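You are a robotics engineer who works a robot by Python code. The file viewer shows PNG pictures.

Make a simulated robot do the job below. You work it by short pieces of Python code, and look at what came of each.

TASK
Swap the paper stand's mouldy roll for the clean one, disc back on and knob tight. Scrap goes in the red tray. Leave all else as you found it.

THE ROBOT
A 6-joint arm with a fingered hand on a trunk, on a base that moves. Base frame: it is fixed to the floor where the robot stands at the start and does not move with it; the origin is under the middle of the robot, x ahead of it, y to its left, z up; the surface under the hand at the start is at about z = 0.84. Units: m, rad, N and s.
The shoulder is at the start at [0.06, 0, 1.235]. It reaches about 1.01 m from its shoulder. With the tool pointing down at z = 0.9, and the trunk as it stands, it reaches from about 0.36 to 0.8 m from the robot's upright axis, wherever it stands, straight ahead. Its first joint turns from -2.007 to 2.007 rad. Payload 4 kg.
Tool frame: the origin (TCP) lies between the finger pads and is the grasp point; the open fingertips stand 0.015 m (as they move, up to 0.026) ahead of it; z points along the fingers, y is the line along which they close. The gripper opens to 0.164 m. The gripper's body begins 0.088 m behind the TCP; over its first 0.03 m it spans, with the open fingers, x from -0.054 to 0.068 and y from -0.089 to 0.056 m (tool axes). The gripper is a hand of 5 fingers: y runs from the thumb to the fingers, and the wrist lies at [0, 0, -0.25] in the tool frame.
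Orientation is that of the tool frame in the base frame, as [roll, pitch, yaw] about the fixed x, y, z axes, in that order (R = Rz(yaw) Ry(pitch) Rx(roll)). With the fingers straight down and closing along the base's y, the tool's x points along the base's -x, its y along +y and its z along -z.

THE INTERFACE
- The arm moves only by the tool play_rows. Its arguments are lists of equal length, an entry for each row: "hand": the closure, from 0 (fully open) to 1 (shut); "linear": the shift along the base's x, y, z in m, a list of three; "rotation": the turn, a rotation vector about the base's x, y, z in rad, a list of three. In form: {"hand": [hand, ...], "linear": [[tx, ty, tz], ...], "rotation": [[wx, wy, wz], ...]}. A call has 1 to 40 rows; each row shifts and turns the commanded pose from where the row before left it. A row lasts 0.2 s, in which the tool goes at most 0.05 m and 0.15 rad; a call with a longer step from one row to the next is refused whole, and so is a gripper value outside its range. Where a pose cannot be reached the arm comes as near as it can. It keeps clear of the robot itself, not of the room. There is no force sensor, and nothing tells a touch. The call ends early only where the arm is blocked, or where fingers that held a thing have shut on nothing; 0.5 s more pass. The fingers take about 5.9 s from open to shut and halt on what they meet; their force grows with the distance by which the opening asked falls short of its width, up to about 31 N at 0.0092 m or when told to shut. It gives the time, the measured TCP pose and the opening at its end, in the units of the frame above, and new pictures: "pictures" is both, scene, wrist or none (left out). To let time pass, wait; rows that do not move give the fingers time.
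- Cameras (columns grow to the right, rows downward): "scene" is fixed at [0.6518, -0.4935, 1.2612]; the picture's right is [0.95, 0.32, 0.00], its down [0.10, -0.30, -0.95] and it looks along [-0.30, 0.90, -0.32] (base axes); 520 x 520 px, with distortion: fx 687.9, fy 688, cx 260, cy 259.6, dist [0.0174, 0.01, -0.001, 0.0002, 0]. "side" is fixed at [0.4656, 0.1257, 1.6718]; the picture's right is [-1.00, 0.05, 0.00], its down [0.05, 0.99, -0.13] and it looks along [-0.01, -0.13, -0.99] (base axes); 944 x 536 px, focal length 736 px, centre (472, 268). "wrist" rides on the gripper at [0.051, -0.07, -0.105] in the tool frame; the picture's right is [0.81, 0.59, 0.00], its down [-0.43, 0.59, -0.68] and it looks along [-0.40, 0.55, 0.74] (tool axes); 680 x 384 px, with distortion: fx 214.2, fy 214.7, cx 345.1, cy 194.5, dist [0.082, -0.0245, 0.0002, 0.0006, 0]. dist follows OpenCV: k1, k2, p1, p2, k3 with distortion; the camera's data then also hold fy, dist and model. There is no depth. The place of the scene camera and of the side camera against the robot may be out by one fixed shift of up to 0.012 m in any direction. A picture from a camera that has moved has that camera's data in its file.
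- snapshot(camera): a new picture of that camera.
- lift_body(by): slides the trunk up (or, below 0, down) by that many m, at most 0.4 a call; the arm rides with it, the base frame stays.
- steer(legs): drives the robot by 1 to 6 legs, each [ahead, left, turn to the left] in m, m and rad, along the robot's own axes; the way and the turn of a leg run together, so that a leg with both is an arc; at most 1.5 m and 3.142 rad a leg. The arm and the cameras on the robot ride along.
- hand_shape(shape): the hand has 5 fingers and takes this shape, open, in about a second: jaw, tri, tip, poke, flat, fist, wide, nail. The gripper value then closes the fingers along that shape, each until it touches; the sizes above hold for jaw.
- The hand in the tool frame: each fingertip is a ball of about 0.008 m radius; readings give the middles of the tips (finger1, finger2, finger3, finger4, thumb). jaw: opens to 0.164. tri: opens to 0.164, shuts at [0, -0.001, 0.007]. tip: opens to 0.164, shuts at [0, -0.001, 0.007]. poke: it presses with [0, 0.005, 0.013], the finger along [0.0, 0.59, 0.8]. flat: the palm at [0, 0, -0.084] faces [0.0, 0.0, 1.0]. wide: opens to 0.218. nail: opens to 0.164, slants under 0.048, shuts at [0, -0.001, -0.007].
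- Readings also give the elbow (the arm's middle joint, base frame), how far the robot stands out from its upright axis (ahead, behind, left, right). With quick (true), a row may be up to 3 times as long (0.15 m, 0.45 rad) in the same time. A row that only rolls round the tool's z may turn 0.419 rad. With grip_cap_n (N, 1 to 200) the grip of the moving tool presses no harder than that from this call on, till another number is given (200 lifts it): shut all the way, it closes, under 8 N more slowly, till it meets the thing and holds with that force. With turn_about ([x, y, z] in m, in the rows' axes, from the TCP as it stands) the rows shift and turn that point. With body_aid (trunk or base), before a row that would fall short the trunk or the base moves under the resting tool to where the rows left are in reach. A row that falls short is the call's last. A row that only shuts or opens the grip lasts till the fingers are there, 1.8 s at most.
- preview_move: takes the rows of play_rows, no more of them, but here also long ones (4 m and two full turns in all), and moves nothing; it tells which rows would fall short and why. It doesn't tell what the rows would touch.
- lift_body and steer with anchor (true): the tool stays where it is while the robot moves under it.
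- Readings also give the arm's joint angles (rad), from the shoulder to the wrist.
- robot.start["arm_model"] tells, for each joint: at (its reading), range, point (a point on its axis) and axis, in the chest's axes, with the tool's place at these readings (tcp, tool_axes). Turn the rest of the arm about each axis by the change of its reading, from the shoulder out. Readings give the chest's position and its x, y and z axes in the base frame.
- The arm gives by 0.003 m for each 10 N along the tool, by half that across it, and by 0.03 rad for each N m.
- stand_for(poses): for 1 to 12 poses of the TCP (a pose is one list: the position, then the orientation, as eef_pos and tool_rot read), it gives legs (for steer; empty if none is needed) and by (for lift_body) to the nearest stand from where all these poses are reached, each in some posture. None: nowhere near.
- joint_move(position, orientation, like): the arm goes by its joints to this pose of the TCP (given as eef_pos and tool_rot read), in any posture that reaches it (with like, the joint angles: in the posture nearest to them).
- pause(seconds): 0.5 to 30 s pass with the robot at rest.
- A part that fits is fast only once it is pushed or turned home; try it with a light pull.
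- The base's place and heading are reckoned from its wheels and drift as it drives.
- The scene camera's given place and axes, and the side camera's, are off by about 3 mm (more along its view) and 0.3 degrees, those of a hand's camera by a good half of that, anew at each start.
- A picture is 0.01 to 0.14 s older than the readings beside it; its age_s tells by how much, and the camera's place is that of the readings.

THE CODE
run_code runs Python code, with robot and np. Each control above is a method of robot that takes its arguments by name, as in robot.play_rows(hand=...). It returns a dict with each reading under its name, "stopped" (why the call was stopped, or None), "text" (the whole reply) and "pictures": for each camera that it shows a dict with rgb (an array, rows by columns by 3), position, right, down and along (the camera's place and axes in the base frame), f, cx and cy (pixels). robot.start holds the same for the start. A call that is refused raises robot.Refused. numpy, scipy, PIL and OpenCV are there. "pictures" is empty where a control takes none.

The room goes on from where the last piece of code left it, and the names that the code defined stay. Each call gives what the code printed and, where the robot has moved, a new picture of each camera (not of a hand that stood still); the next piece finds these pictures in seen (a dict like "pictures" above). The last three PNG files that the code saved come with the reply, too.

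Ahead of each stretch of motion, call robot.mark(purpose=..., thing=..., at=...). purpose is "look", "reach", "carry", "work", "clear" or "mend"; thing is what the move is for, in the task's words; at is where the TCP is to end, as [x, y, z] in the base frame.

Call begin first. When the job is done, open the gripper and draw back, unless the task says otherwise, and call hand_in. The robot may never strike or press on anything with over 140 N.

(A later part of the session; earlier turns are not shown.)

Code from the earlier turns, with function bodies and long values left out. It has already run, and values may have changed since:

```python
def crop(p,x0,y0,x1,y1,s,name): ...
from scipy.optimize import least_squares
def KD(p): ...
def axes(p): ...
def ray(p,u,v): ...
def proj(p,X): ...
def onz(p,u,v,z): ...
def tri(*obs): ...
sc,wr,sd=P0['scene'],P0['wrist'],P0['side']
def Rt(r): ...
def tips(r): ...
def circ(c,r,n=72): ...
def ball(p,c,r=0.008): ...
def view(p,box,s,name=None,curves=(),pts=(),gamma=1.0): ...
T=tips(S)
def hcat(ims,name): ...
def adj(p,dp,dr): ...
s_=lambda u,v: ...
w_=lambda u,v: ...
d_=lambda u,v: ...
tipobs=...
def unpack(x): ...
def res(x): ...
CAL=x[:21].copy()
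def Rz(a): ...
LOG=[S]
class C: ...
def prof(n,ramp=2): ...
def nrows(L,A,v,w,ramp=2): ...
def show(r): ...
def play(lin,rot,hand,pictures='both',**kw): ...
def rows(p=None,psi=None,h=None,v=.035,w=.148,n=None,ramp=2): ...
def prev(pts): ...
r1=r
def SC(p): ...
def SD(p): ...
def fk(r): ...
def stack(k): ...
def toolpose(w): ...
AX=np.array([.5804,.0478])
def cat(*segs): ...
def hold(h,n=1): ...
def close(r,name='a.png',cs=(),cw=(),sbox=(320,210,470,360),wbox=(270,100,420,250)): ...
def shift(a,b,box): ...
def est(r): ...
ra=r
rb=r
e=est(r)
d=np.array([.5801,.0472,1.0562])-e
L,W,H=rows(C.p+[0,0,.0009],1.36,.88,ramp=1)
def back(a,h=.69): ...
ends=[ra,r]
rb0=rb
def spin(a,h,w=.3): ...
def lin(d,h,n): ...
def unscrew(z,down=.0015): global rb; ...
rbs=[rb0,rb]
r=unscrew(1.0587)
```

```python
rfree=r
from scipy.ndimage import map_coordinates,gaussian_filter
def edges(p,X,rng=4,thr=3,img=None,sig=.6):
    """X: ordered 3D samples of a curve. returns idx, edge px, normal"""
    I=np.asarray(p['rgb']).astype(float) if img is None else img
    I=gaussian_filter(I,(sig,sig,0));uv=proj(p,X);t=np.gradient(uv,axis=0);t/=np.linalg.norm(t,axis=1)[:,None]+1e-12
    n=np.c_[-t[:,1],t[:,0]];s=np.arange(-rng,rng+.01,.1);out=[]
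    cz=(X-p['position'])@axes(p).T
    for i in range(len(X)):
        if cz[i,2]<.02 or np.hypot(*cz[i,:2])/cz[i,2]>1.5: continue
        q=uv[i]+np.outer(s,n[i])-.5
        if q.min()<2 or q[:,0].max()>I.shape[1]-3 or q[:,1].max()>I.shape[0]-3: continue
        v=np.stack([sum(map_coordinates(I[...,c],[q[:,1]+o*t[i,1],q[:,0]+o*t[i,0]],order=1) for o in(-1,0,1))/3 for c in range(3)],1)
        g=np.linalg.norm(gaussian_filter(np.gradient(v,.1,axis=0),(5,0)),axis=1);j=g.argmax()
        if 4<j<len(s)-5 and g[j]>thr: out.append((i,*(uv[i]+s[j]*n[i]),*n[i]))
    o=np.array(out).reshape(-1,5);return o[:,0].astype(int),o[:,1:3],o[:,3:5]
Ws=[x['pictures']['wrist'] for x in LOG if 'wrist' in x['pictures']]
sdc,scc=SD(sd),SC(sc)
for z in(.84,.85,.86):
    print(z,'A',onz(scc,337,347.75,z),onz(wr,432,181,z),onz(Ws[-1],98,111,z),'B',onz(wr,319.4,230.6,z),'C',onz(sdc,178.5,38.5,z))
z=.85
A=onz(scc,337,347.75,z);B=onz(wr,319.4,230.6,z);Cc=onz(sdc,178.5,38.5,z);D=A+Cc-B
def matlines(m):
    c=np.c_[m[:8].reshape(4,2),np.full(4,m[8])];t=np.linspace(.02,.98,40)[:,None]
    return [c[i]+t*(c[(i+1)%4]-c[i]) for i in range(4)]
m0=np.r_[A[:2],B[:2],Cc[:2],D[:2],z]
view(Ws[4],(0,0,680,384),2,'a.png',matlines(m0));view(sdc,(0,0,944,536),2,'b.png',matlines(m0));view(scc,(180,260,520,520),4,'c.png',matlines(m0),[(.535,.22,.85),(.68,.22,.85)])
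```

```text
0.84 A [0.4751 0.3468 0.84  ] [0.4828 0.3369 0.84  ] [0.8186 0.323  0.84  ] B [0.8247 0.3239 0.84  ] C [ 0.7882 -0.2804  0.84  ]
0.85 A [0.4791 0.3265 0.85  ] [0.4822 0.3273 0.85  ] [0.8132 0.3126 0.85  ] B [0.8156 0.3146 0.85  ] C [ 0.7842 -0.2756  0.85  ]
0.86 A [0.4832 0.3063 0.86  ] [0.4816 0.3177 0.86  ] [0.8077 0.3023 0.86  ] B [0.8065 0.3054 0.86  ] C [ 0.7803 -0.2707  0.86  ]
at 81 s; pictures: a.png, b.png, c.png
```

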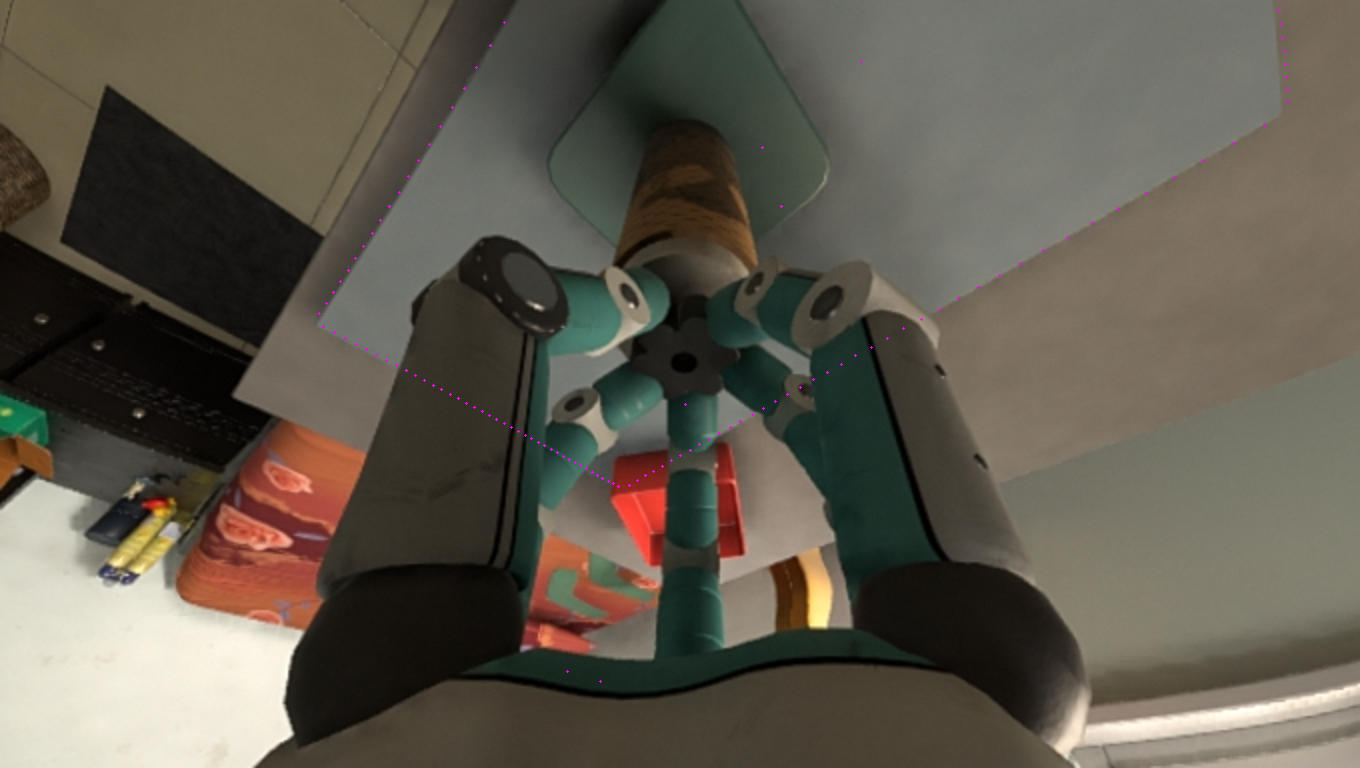

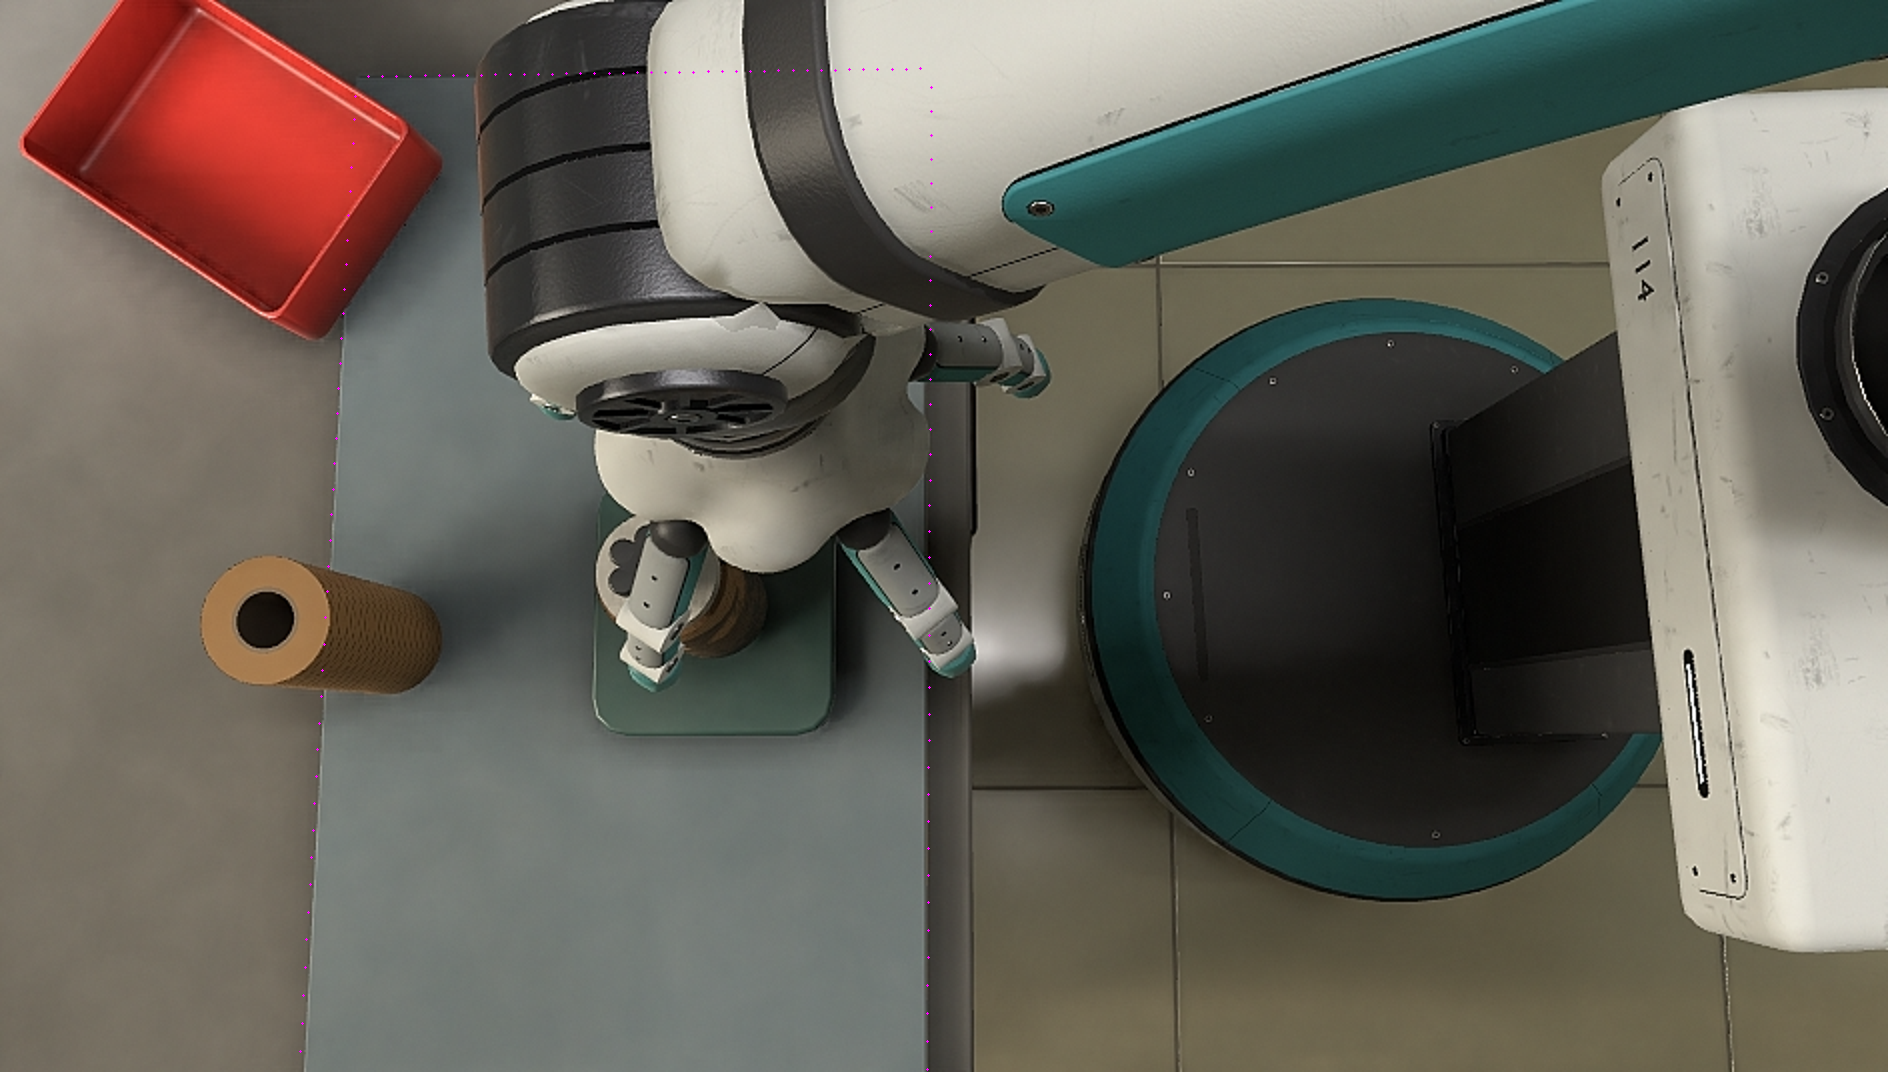

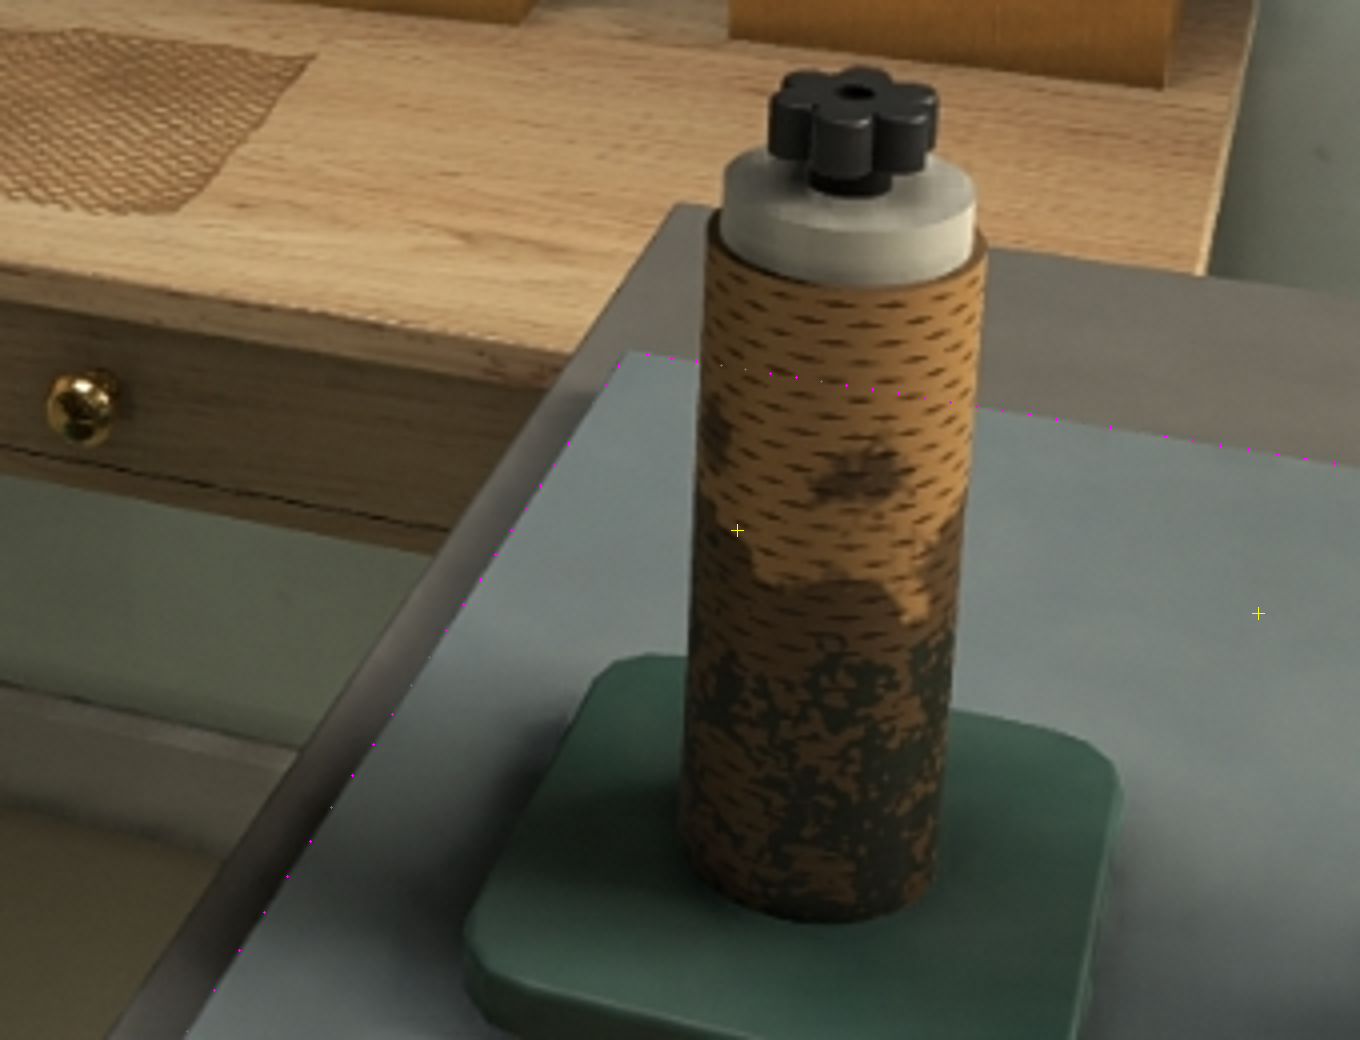

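```python
RW=[x for x in LOG if 'wrist' in x['pictures']]
print([(i,x['clock']) for i,x in enumerate(RW)])
use=[0,1,2,3,4,7,9,11,len(RW)-1]
def arc(c,r,a0,a1,n=24):
    a=np.radians(np.linspace(a0,a1,n));return np.c_[c[0]+r*np.cos(a),c[1]+r*np.sin(a),np.full(n,c[2])]
def rect(m):
    cx,cy,a,b,th,z=m;R=Rz(th);c=np.array([[-a,b,0],[a,b,0],[a,-b,0],[-a,-b,0]])@R.T+[cx,cy,z];t=np.linspace(.02,.98,40)[:,None]
    return [c[i]+t*(c[(i+1)%4]-c[i]) for i in range(4)]
# params: 0:15 fixed cams, 15:21 wrist mount (cam frame), 21:27 mat, 27:30 knob top, 30: disc top z,31 disc r,32 roll top z,33 roll r,34 roll bottom z,35:37 clean xy,37:39 roll xy, then per-picture
def WR(w,m): A=axes(w).T;return adj(w,A@m[:3],A@m[3:6])
def model(x):
    cs=adj(sc,x[0:3]+x[3:6],x[6:9]);cd=adj(sd,x[0:3]+x[9:12],x[12:15]);cd2=adj(r1['pictures'].get('side',seen['side']),x[0:3]+x[9:12],x[12:15])
    cw=[adj(WR(RW[i]['pictures']['wrist'],x[15:21]),x[39+6*j:42+6*j],x[42+6*j:45+6*j]) for j,i in enumerate(use)]
    M=rect(x[21:27]);o=[]
    for c in[cs,cd2]+cw: o+=[(c,l) for l in M]
    kx,ky=x[27:29];L=x[32]-x[34]
    o+=[(cs,arc((kx,ky,x[30]),x[31],170,390)),(cs,arc((kx,ky,x[32]),x[31],215,340)),(cs,arc((*x[37:39],x[34]),x[33],195,360))]
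    for a in(186.8+2.7,6.8-2.7):
        a=np.radians(a);o.append((cs,np.c_[np.full(30,x[37]+x[33]*np.cos(a)),np.full(30,x[38]+x[33]*np.sin(a)),np.linspace(.885,1.015,30)]))
    o+=[(cd,arc((*x[35:37],x[26]+L),x[33],0,355,60)),(cd,arc((*x[35:37],x[26]),x[33],85,250)),(cd,arc((*x[37:39],x[34]),x[33],70,200))]
    o+=[(cw[1],arc((kx,ky,x[30]),x[31],-60,190))]
    return cs,cd,cw,o
x0=np.r_[CAL[:15],np.zeros(6),.634,.025,.166,.295,-.048,.85,.5803,.0475,1.0545,1.036,.026,1.024,.029,.873,.758,.057,.5803,.0475,np.zeros(6*len(use))]
holes={0:w_(1230,553),1:(295+327/7,45+741/7),2:(343.5,184.1),3:(343,183.6)}
T1=tips(r1)
def res2(x,E):
    cs,cd,cw,o=model(x)
    r=list(x[0:3]/.007)+list(x[3:6]/.0025)+list(x[6:9]/.004)+list(x[9:12]/.0025)+list(x[12:15]/.004)+list(x[15:18]/.0015)+list(x[18:21]/.003)
    pp=x[39:].reshape(-1,6);r+=list((pp[:,:3]/.0007).ravel())+list((pp[:,3:]/.0015).ravel())
    r+=list((proj(cs,x[27:30])[0]-s_(440,181))/.3)+list((x[37:39]-x[27:29])/.001)
    for j,q in holes.items(): r+=list((proj(cw[j],x[27:30])[0]-q)/.4)
    for n,c in(('sc',cs),('sd',cd)):
        for i,q in tipobs[n].items(): r+=list((proj(c,T[i]+[0,0,.001+(0.008 if n=='sd' else 0)])[0]-q)/2)
    for (c,X),(i,q,n) in zip(o,E):
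        if len(i): e=((proj(c,X[i])-q)*n).sum(1)/.6;r+=list(.6*np.sign(e)*np.sqrt(np.log1p(e**2)))
    return np.array(r)
x=x0
for rng in(5,3):
    E=[edges(c,X,rng,thr=2.5) for c,X in model(x)[3]]
    F=least_squares(res2,x,args=(E,),x_scale=.002,max_nfev=25);x=F.x
    print(F.cost,sum(len(e[0]) for e in E))
sig=np.sqrt(np.diag(np.linalg.inv(F.jac.T@F.jac)))
print(x[:21].reshape(-1,3),'mat',x[21:27],sig[21:27],'knob',x[27:30],sig[27:30],'disc z,r roll z,r,zb',x[30:35],sig[30:35],'clean',x[35:37],sig[35:37],'roll',x[37:39],sep='\n')
XB=x.copy()
```

```text
[(0, 0.0), (1, 7.5), (2, 11.1), (3, 12.7), (4, 16.1), (5, 21.0), (6, 21.7), (7, 27.9), (8, 29.9), (9, 38.5), (10, 39.1), (11, 44.2), (12, 54.1), (13, 59.1), (14, 69.8), (15, 75.0), (16, 81.4)]
166.80956214854615 922
73.14222441983635 903
[[-0.0064 -0.0015 -0.007 ]
 [-0.0014  0.0025 -0.002 ]
 [ 0.0014 -0.0005  0.0007]
 [ 0.0006 -0.0027  0.0011]
 [-0.0013  0.0007 -0.0003]
 [ 0.0003 -0.0012  0.0008]
 [ 0.0004  0.0008  0.0003]]
mat
[ 0.6296  0.0252  0.1641  0.2891 -0.0478  0.8569]
[0.0005 0.0005 0.0007 0.0012 0.0021 0.0015]
knob
[0.5799 0.0474 1.0552]
[0.0004 0.0004 0.0008]
disc z,r roll z,r,zb
[1.0352 0.0259 1.0233 0.0287 0.874 ]
[0.0008 0.0002 0.0009 0.0001 0.0013]
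clean
[0.7601 0.0558]
[0.0012 0.0007]
roll
[0.58   0.0469]
at 81 s; pictures: none, as the robot has not moved
```

```python
CAL=XB[:21].copy();WC=lambda w:WR(w,CAL[15:21]);ZM=.857
def curve(P,rad=.04):
    P=[np.array(p,float) for p in P];out=[P[0]]
    rad=np.broadcast_to(rad,len(P)-2) if len(P)>2 else []
    for i in range(1,len(P)-1):
        a,b,c=P[i-1],P[i],P[i+1];la,lc=np.linalg.norm(a-b),np.linalg.norm(c-b)
        u=b+(a-b)/la*min(rad[i-1],la*.5);v=b+(c-b)/lc*min(rad[i-1],lc*.5)
        for t in np.linspace(0,1,20): out.append((1-t)**2*u+2*t*(1-t)*b+t*t*v)
    out.append(P[-1]);return np.array(out)
def path(P,psi=None,h=None,v=.035,acc=.007,rad=.04,v0=.004,v1=.004,turn=(0,1),grip=(0,1),nmin=0):
    c=curve([C.p]+list(P),rad);s=np.r_[0,np.cumsum(np.linalg.norm(np.diff(c,axis=0),axis=1))];L=s[-1]
    a=0 if psi is None else psi-C.psi
    g=np.linspace(0,L,2000);sp=np.minimum(v,np.minimum(np.sqrt(v0**2+2*acc*g),np.sqrt(v1**2+2*acc*(L-g))))
    t=np.r_[0,np.cumsum(np.diff(g)/sp[1:])];n=max(int(np.ceil(t[-1])),nmin,int(np.ceil(abs(a)/.145/(turn[1]-turn[0]))))
    u=np.linspace(0,1,n+1);ss=np.interp(u*t[-1],t,g);pts=np.stack([np.interp(ss,s,c[:,i]) for i in range(3)],1)
    f=np.clip((u-turn[0])/(turn[1]-turn[0]),0,1);fh=np.clip((u-grip[0])/(grip[1]-grip[0]),0,1)
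    return np.diff(pts,axis=0),np.outer(np.diff(f),[0,0,a]),C.h+((C.h if h is None else h)-C.h)*fh[1:]
C.p=est(rfree);KP=np.array([.665,.23])
robot.mark(purpose='carry',thing='knob',at=[*KP,.876])
r=play(*path([(.5808,.0478,1.098),(*KP,1.02),(*KP,.886)],rad=[.012,.07],acc=.004,v0=.003))
print(est(r));p=SC(r['pictures']['scene'])
close(r,sbox=(400,320,520,470),cs=[circ([*KP,ZM],.008)])
view(r['pictures']['scene'],(350,275,440,345),14,'b.png',gamma=.8)
```

```text
stopped None t 85.4 pos [0.6651, 0.229, 0.8853] rot [3.141, -0.006, -1.787] w 0.0379
 q [-0.363, 1.026, 0.0, 1.297, -0.003, 0.82, -2.56] chest [0.0019, 0.0023, 1.2349] base [0.0034, -0.0012, -0.002]
 tips [[0.0207, -0.0072, 0.0043], [0.0138, 0.0188, 0.0051], [-0.0139, 0.0188, 0.0063], [-0.0197, -0.0067, 0.0035], [-0.0007, -0.0205, 0.0046]]
[0.6652 0.229  0.8853]
at 85 s; pictures: scene, wrist, side, a.png, b.png
```

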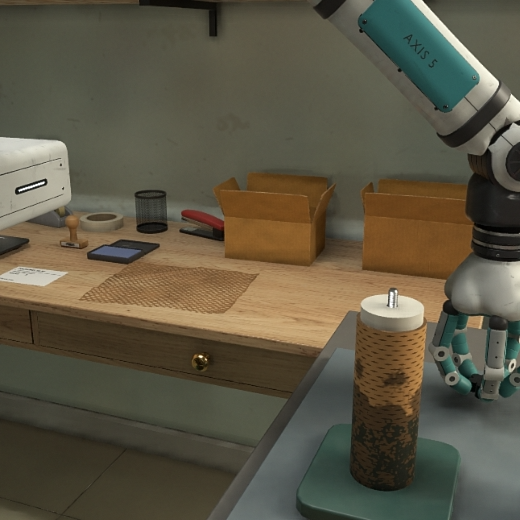

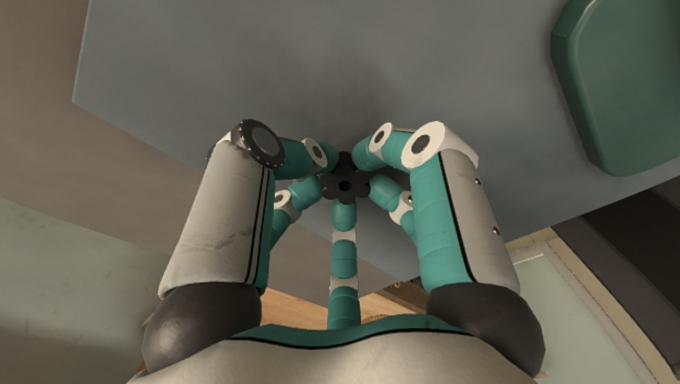

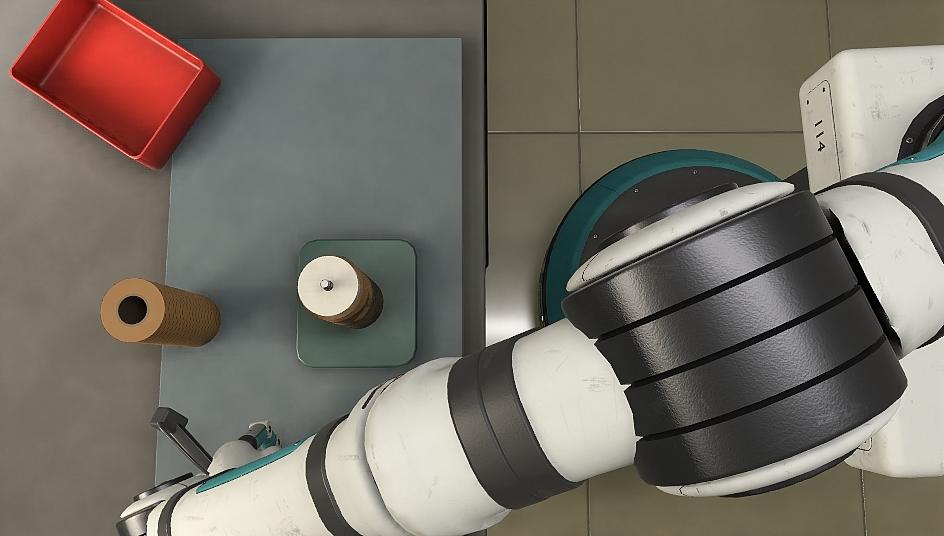

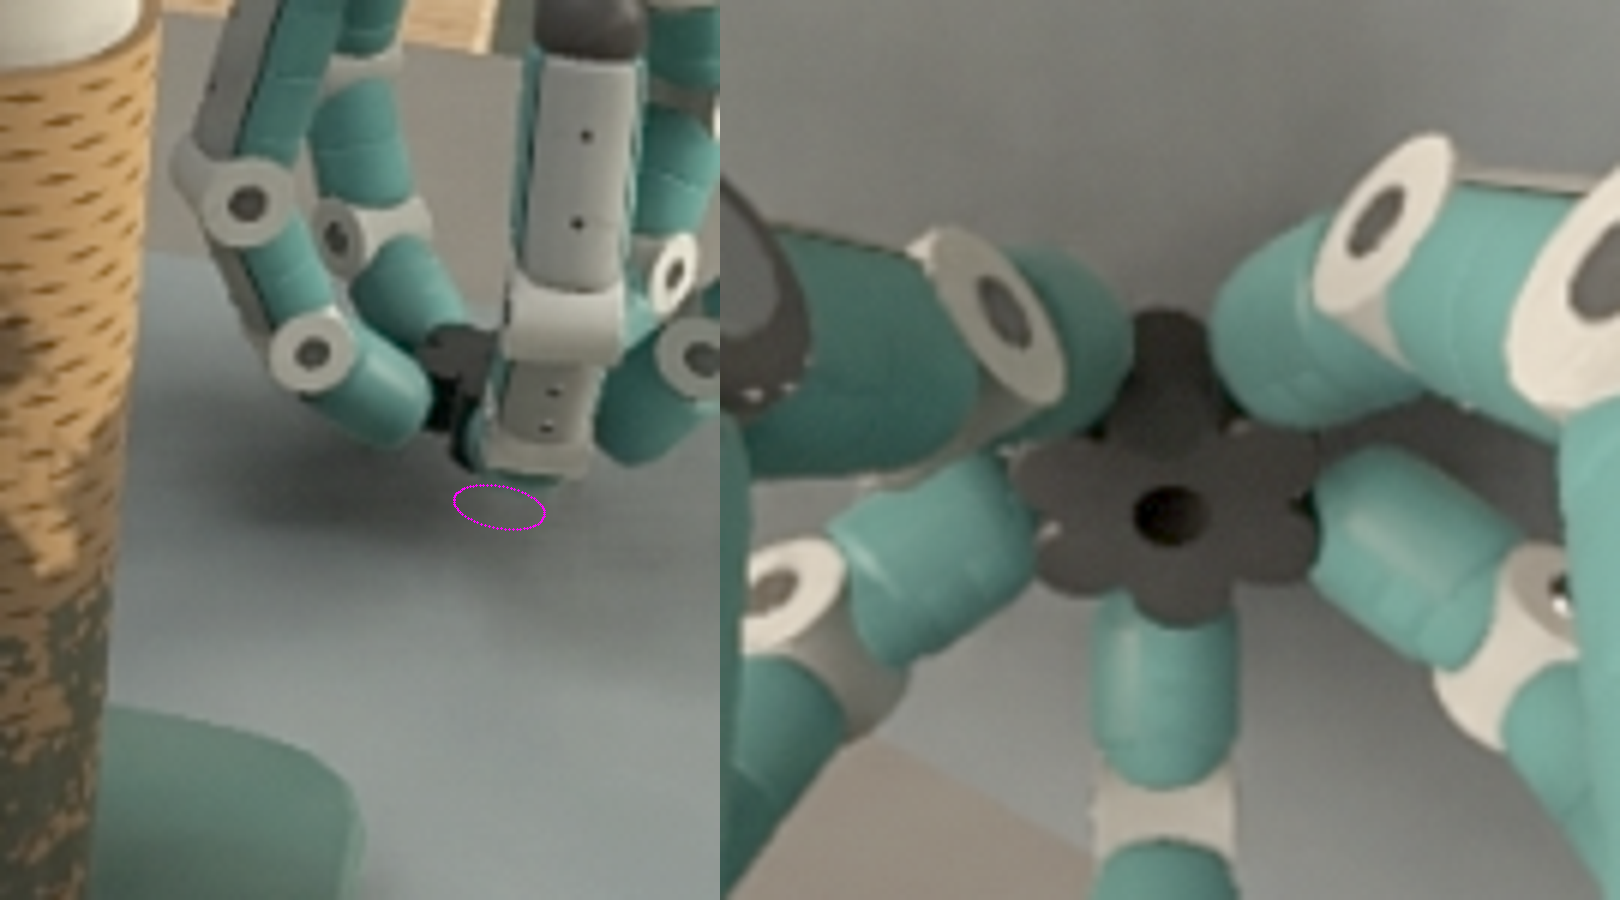

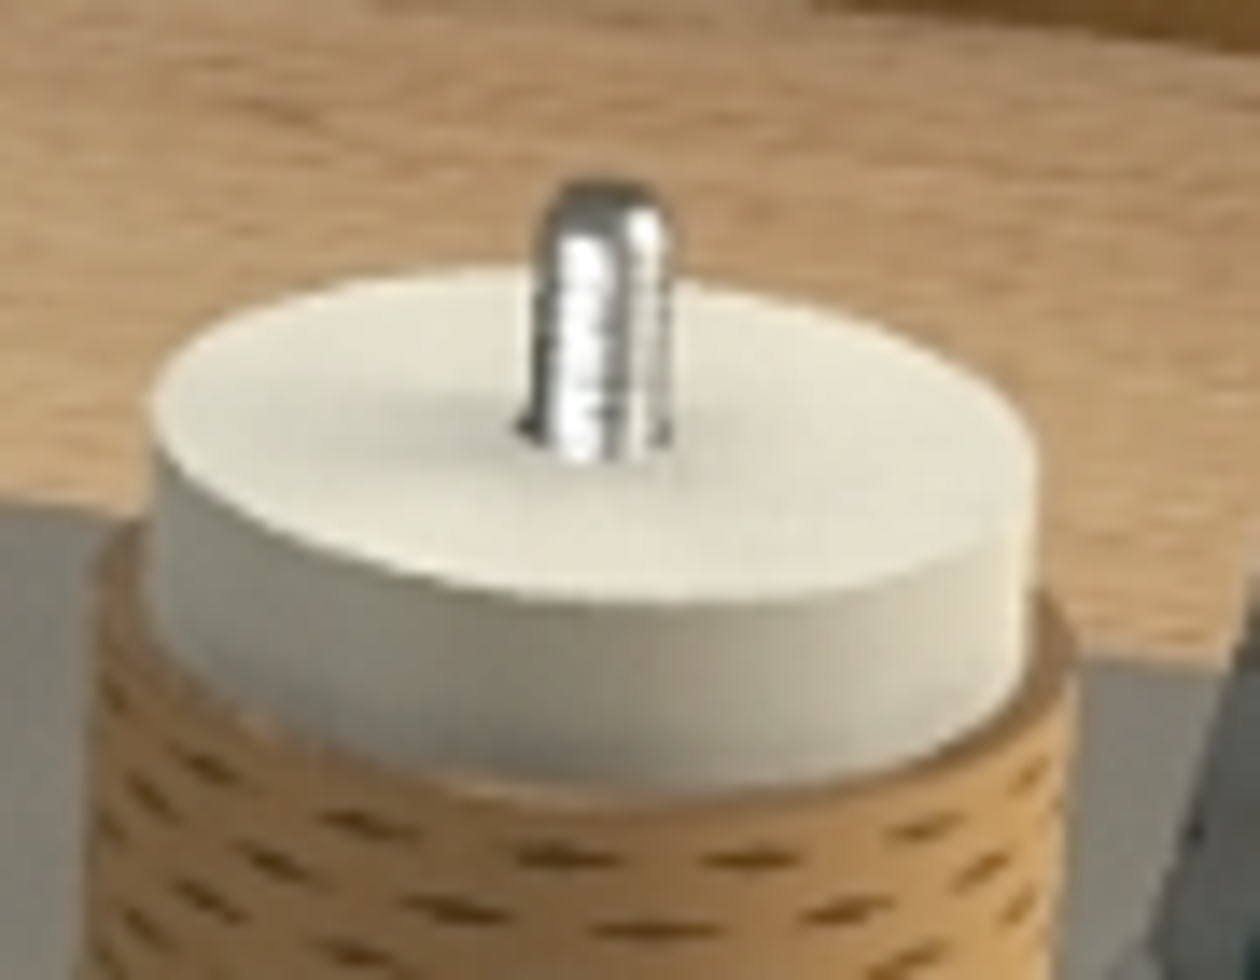

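```python
rk=r;side_disc=seen['side'];scene_disc=seen['scene']
w=WC(r['pictures']['wrist'])
for z in(.85,.854,.857,.86): print(z,onz(w,72,101,z),onz(WC(wr),319.4,230.6,z),onz(WC(Ws[-1]),98,111,z))
def fitz(z):
    m=XB[21:27].copy()
    # keep the lines where the side camera sees them
    Ls=[np.array([onz(SD(sd),*q,z) for q in proj(SD(sd),l)]) for l in rect(m)]
    return Ls
for z in(.851,.854,.857,.86):
    o=[]
    for l in fitz(z):
        i,q,n=edges(w,l,8,2.5)
        o.append(np.round(np.median(((proj(w,l[i])-q)*n).sum(1)),2) if len(i) else None)
    print(z,o)
view(w,(0,0,680,384),2,'a.png',fitz(.857))
```

```text
0.85 [0.8107 0.3103 0.85  ] [0.8131 0.3131 0.85  ] [0.812  0.3101 0.85  ]
0.854 [0.8082 0.3061 0.854 ] [0.8094 0.3094 0.854 ] [0.8098 0.3059 0.854 ]
0.857 [0.8063 0.303  0.857 ] [0.8067 0.3066 0.857 ] [0.8082 0.3028 0.857 ]
0.86 [0.8044 0.2998 0.86  ] [0.804  0.3038 0.86  ] [0.8065 0.2997 0.86  ]
0.851 [np.float64(2.25), np.float64(0.65), None, np.float64(5.3)]
0.854 [np.float64(0.7), np.float64(-0.55), None, np.float64(2.05)]
0.857 [np.float64(-1.0), np.float64(-1.75), None, np.float64(-1.1)]
0.86 [np.float64(-2.8), np.float64(-3.35), None, np.float64(-4.3)]
at 85 s; pictures: a.png
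```

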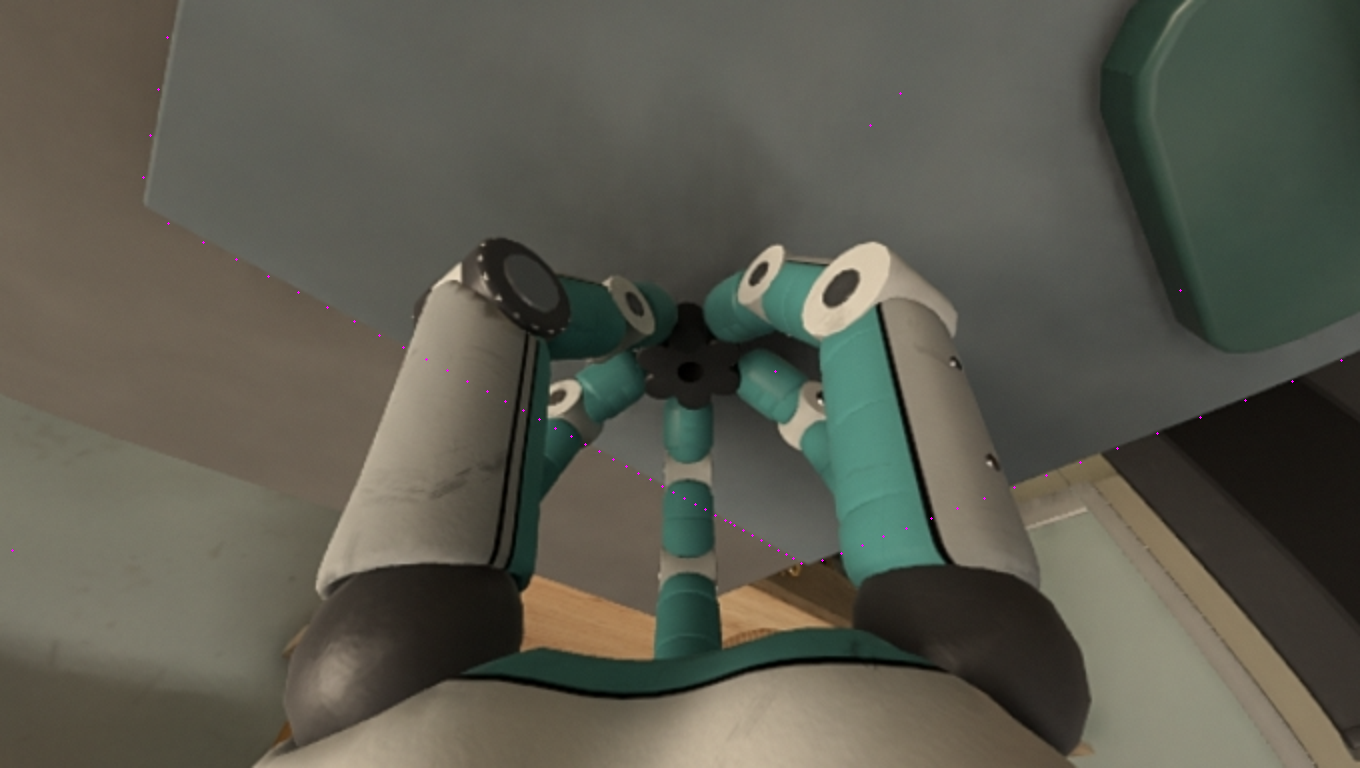

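```python
ZM=.855;C.p=est(r)
r=play(*path([(C.p[0],C.p[1],.8732)],v=.005,v0=.003,v1=.002))
rset=r;print(est(r),r['chest axes'],rk['chest axes'])
robot.mark(purpose='clear',thing='knob',at=list(C.p))
r=play(*hold(.66));rrel=r;print(est(r),r['chest axes'])
close(r,sbox=(400,320,520,470),cs=[circ([*est(r)[:2],ZM],.008)])
```

```text
stopped None t 86.4 pos [0.6631, 0.2302, 0.8751] rot [3.141, -0.004, -1.787] w 0.0379
 q [-0.363, 1.047, 0.0, 1.286, -0.002, 0.808, -2.56] chest [0.0014, 0.0023, 1.235] base [0.0034, -0.0012, -0.002]
 tips [[0.0207, -0.0072, 0.0043], [0.0138, 0.0188, 0.0051], [-0.0139, 0.0188, 0.0063], [-0.0197, -0.0067, 0.0035], [-0.0004, -0.02, 0.0029]]
[0.6631 0.2305 0.8753] [[1.0, 0.0001, -0.0018], [-0.0001, 1.0, -0.0017], [0.0018, 0.0017, 1.0]] [[1.0, 0.0, -0.0022], [0.0, 1.0, -0.0018], [0.0022, 0.0018, 1.0]]
stopped None t 87.8 pos [0.664, 0.23, 0.8733] rot [3.141, -0.006, -1.787] w 0.0551
 q [-0.363, 1.049, 0.0, 1.288, -0.003, 0.805, -2.56] chest [0.0018, 0.0023, 1.2349] base [0.0034, -0.0012, -0.002]
 tips [[0.0326, -0.0116, 0.0067], [0.0205, 0.0286, 0.0056], [-0.0215, 0.0282, 0.0064], [-0.0327, -0.0113, 0.0061], [-0.0004, -0.0348, 0.0052]]
[0.6638 0.23   0.8738] [[1.0, 0.0, -0.0021], [0.0, 1.0, -0.0018], [0.0021, 0.0018, 1.0]]
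at 88 s; pictures: scene, wrist, side, a.png
```

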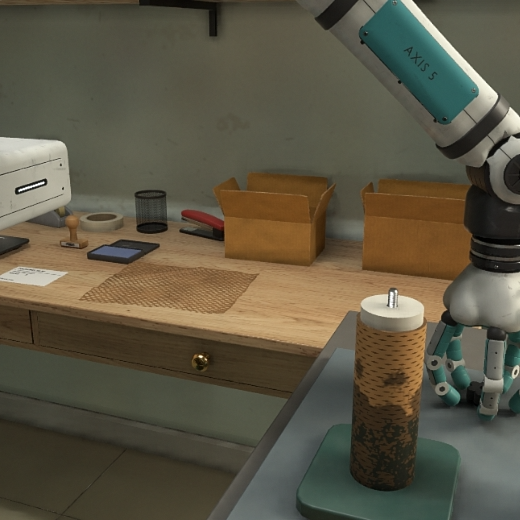

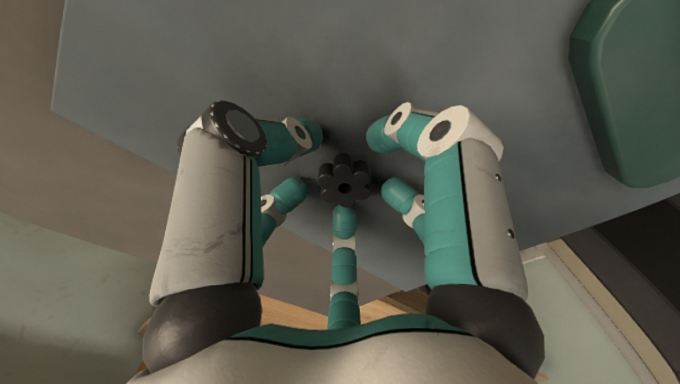

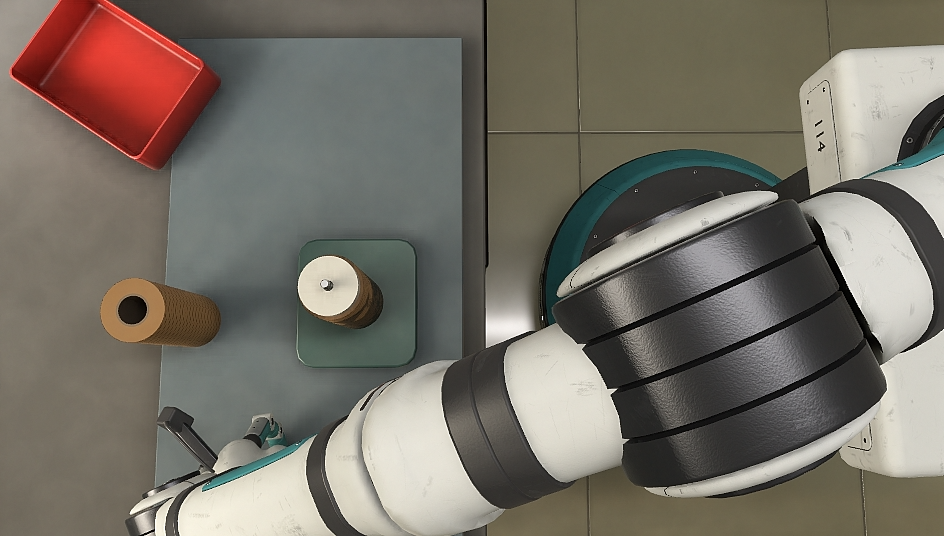

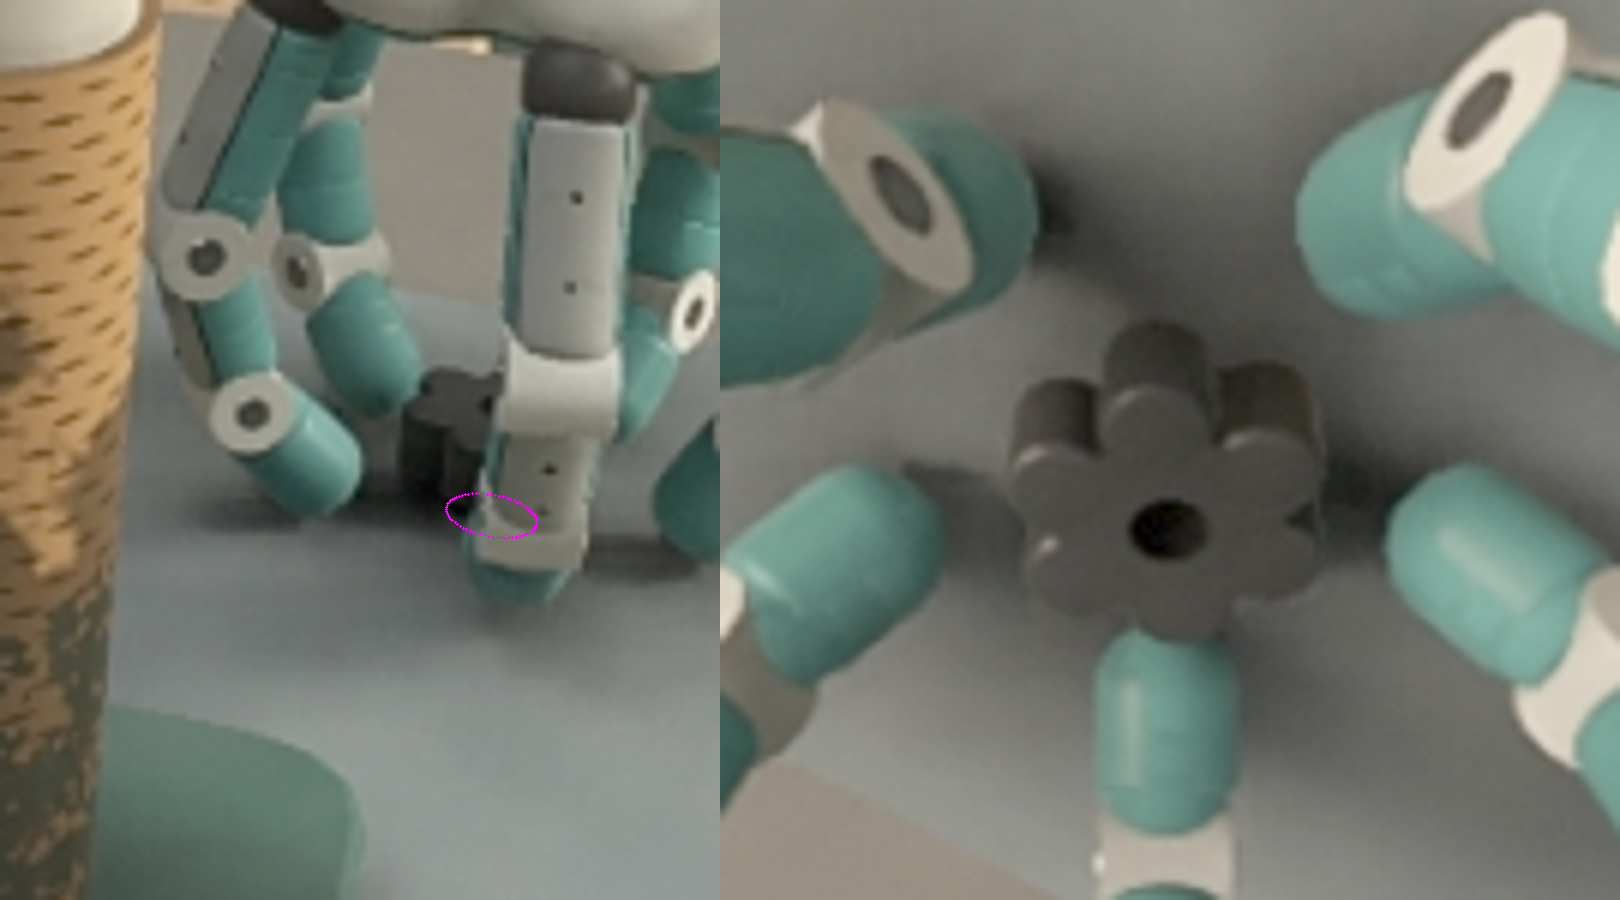

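```python
ZM=.857;KP=np.array([.6635,.2303]);C.p=est(r);AX=np.array([.5800,.0473])
robot.mark(purpose='reach',thing='disc',at=[*AX,1.038])
r=play(*path([(C.p[0],C.p[1],1.06),(*AX,1.12),(*AX,1.052)],psi=-.476,h=.55,rad=[.09,.034],acc=.005,turn=(.15,.95),grip=(0,.5)))
print(est(r));close(r,cs=[circ([*AX,1.0352],.026)]+[ball(SC(sc),t) for t in tips(r)],cw=[circ([*AX,1.0352],.026)],wbox=(270,80,420,230))
```

```text
stopped None t 91.7 pos [0.579, 0.0479, 1.0509] rot [-3.138, 0.001, 2.655] w 0.0733
 q [-0.091, 0.449, 0.0, 1.827, -0.002, 0.866, -0.993] chest [0.0024, 0.0014, 1.2353] base [0.0034, -0.0012, -0.002]
 tips [[0.0422, -0.0139, 0.0066], [0.0259, 0.0366, 0.0075], [-0.0259, 0.0357, 0.0075], [-0.0417, -0.0136, 0.007], [-0.0003, -0.0444, 0.0055]]
[0.5797 0.0482 1.0519]
at 92 s; pictures: scene, wrist, side, a.png
```

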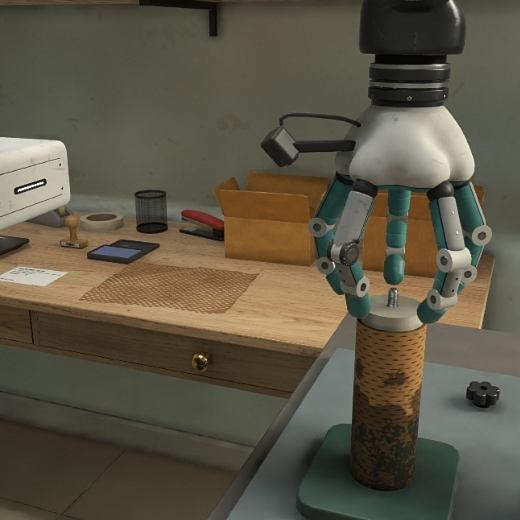

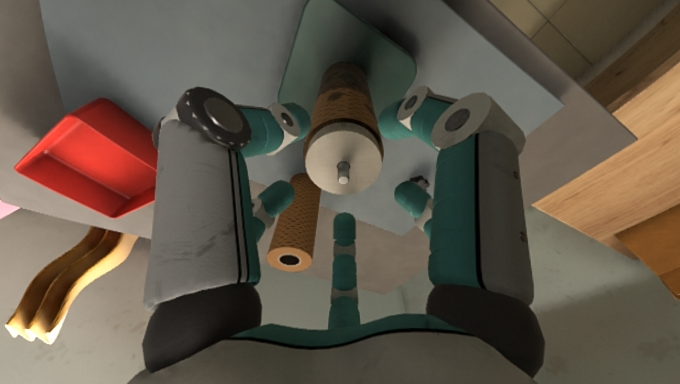

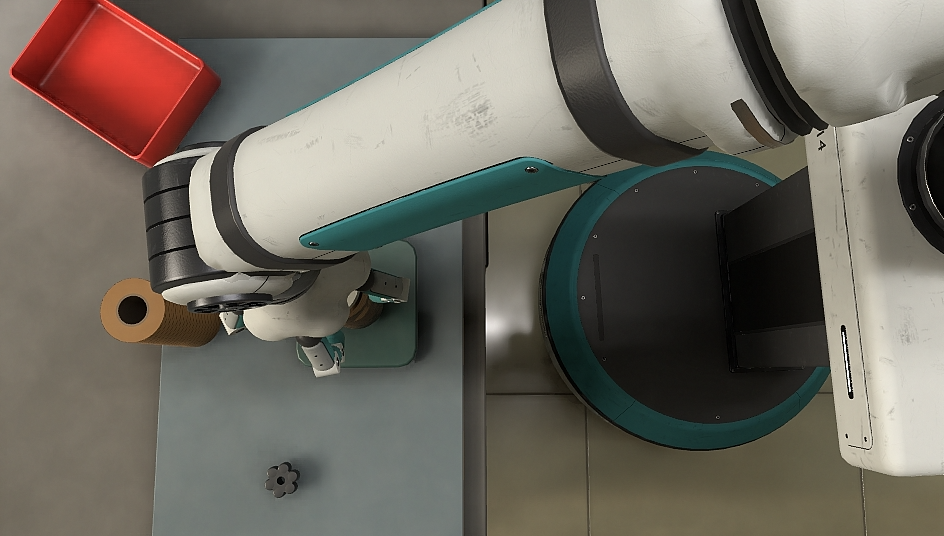

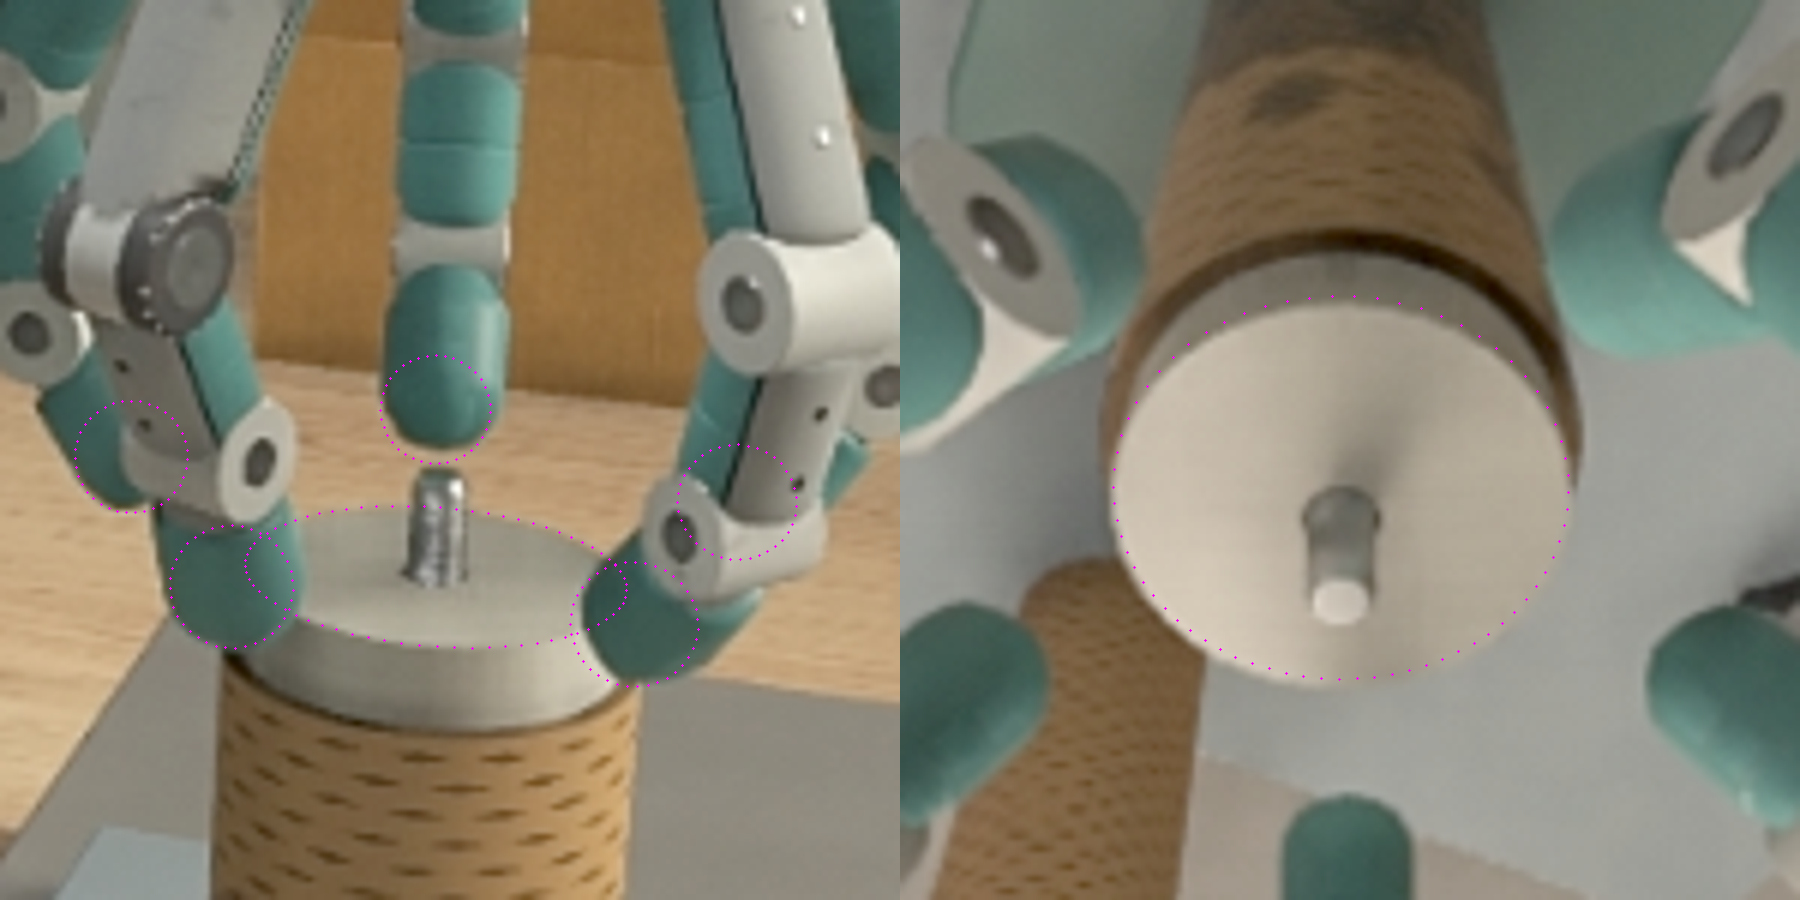

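```python
rd0=r;side_knob=seen['side'];C.p=est(r)
r=play(*cat(path([(.5797,.0474,1.0375)],h=.6,v=.007,v1=.003),hold(.77),hold(.77,2)),grip_cap_n=10)
rdg=r;print(est(r),r['chest axes']);close(r,wbox=(270,80,420,230))
```

```text
stopped None t 93.9 pos [0.5782, 0.0477, 1.0371] rot [-3.14, -0.003, 2.659] w 0.0465
 q [-0.087, 0.473, 0.0, 1.834, 0.0, 0.834, -0.998] chest [0.0022, 0.0014, 1.2353] base [0.0034, -0.0012, -0.002]
 tips [[0.0286, -0.0085, 0.007], [0.0179, 0.0251, 0.0059], [-0.0192, 0.0247, 0.0072], [-0.0279, -0.009, 0.0057], [0.0007, -0.0307, 0.0063]]
[0.5792 0.0471 1.0371] [[1.0, 0.0, -0.0015], [0.0, 1.0, -0.001], [0.0015, 0.001, 1.0]]
at 94 s; pictures: scene, wrist, side, a.png
```

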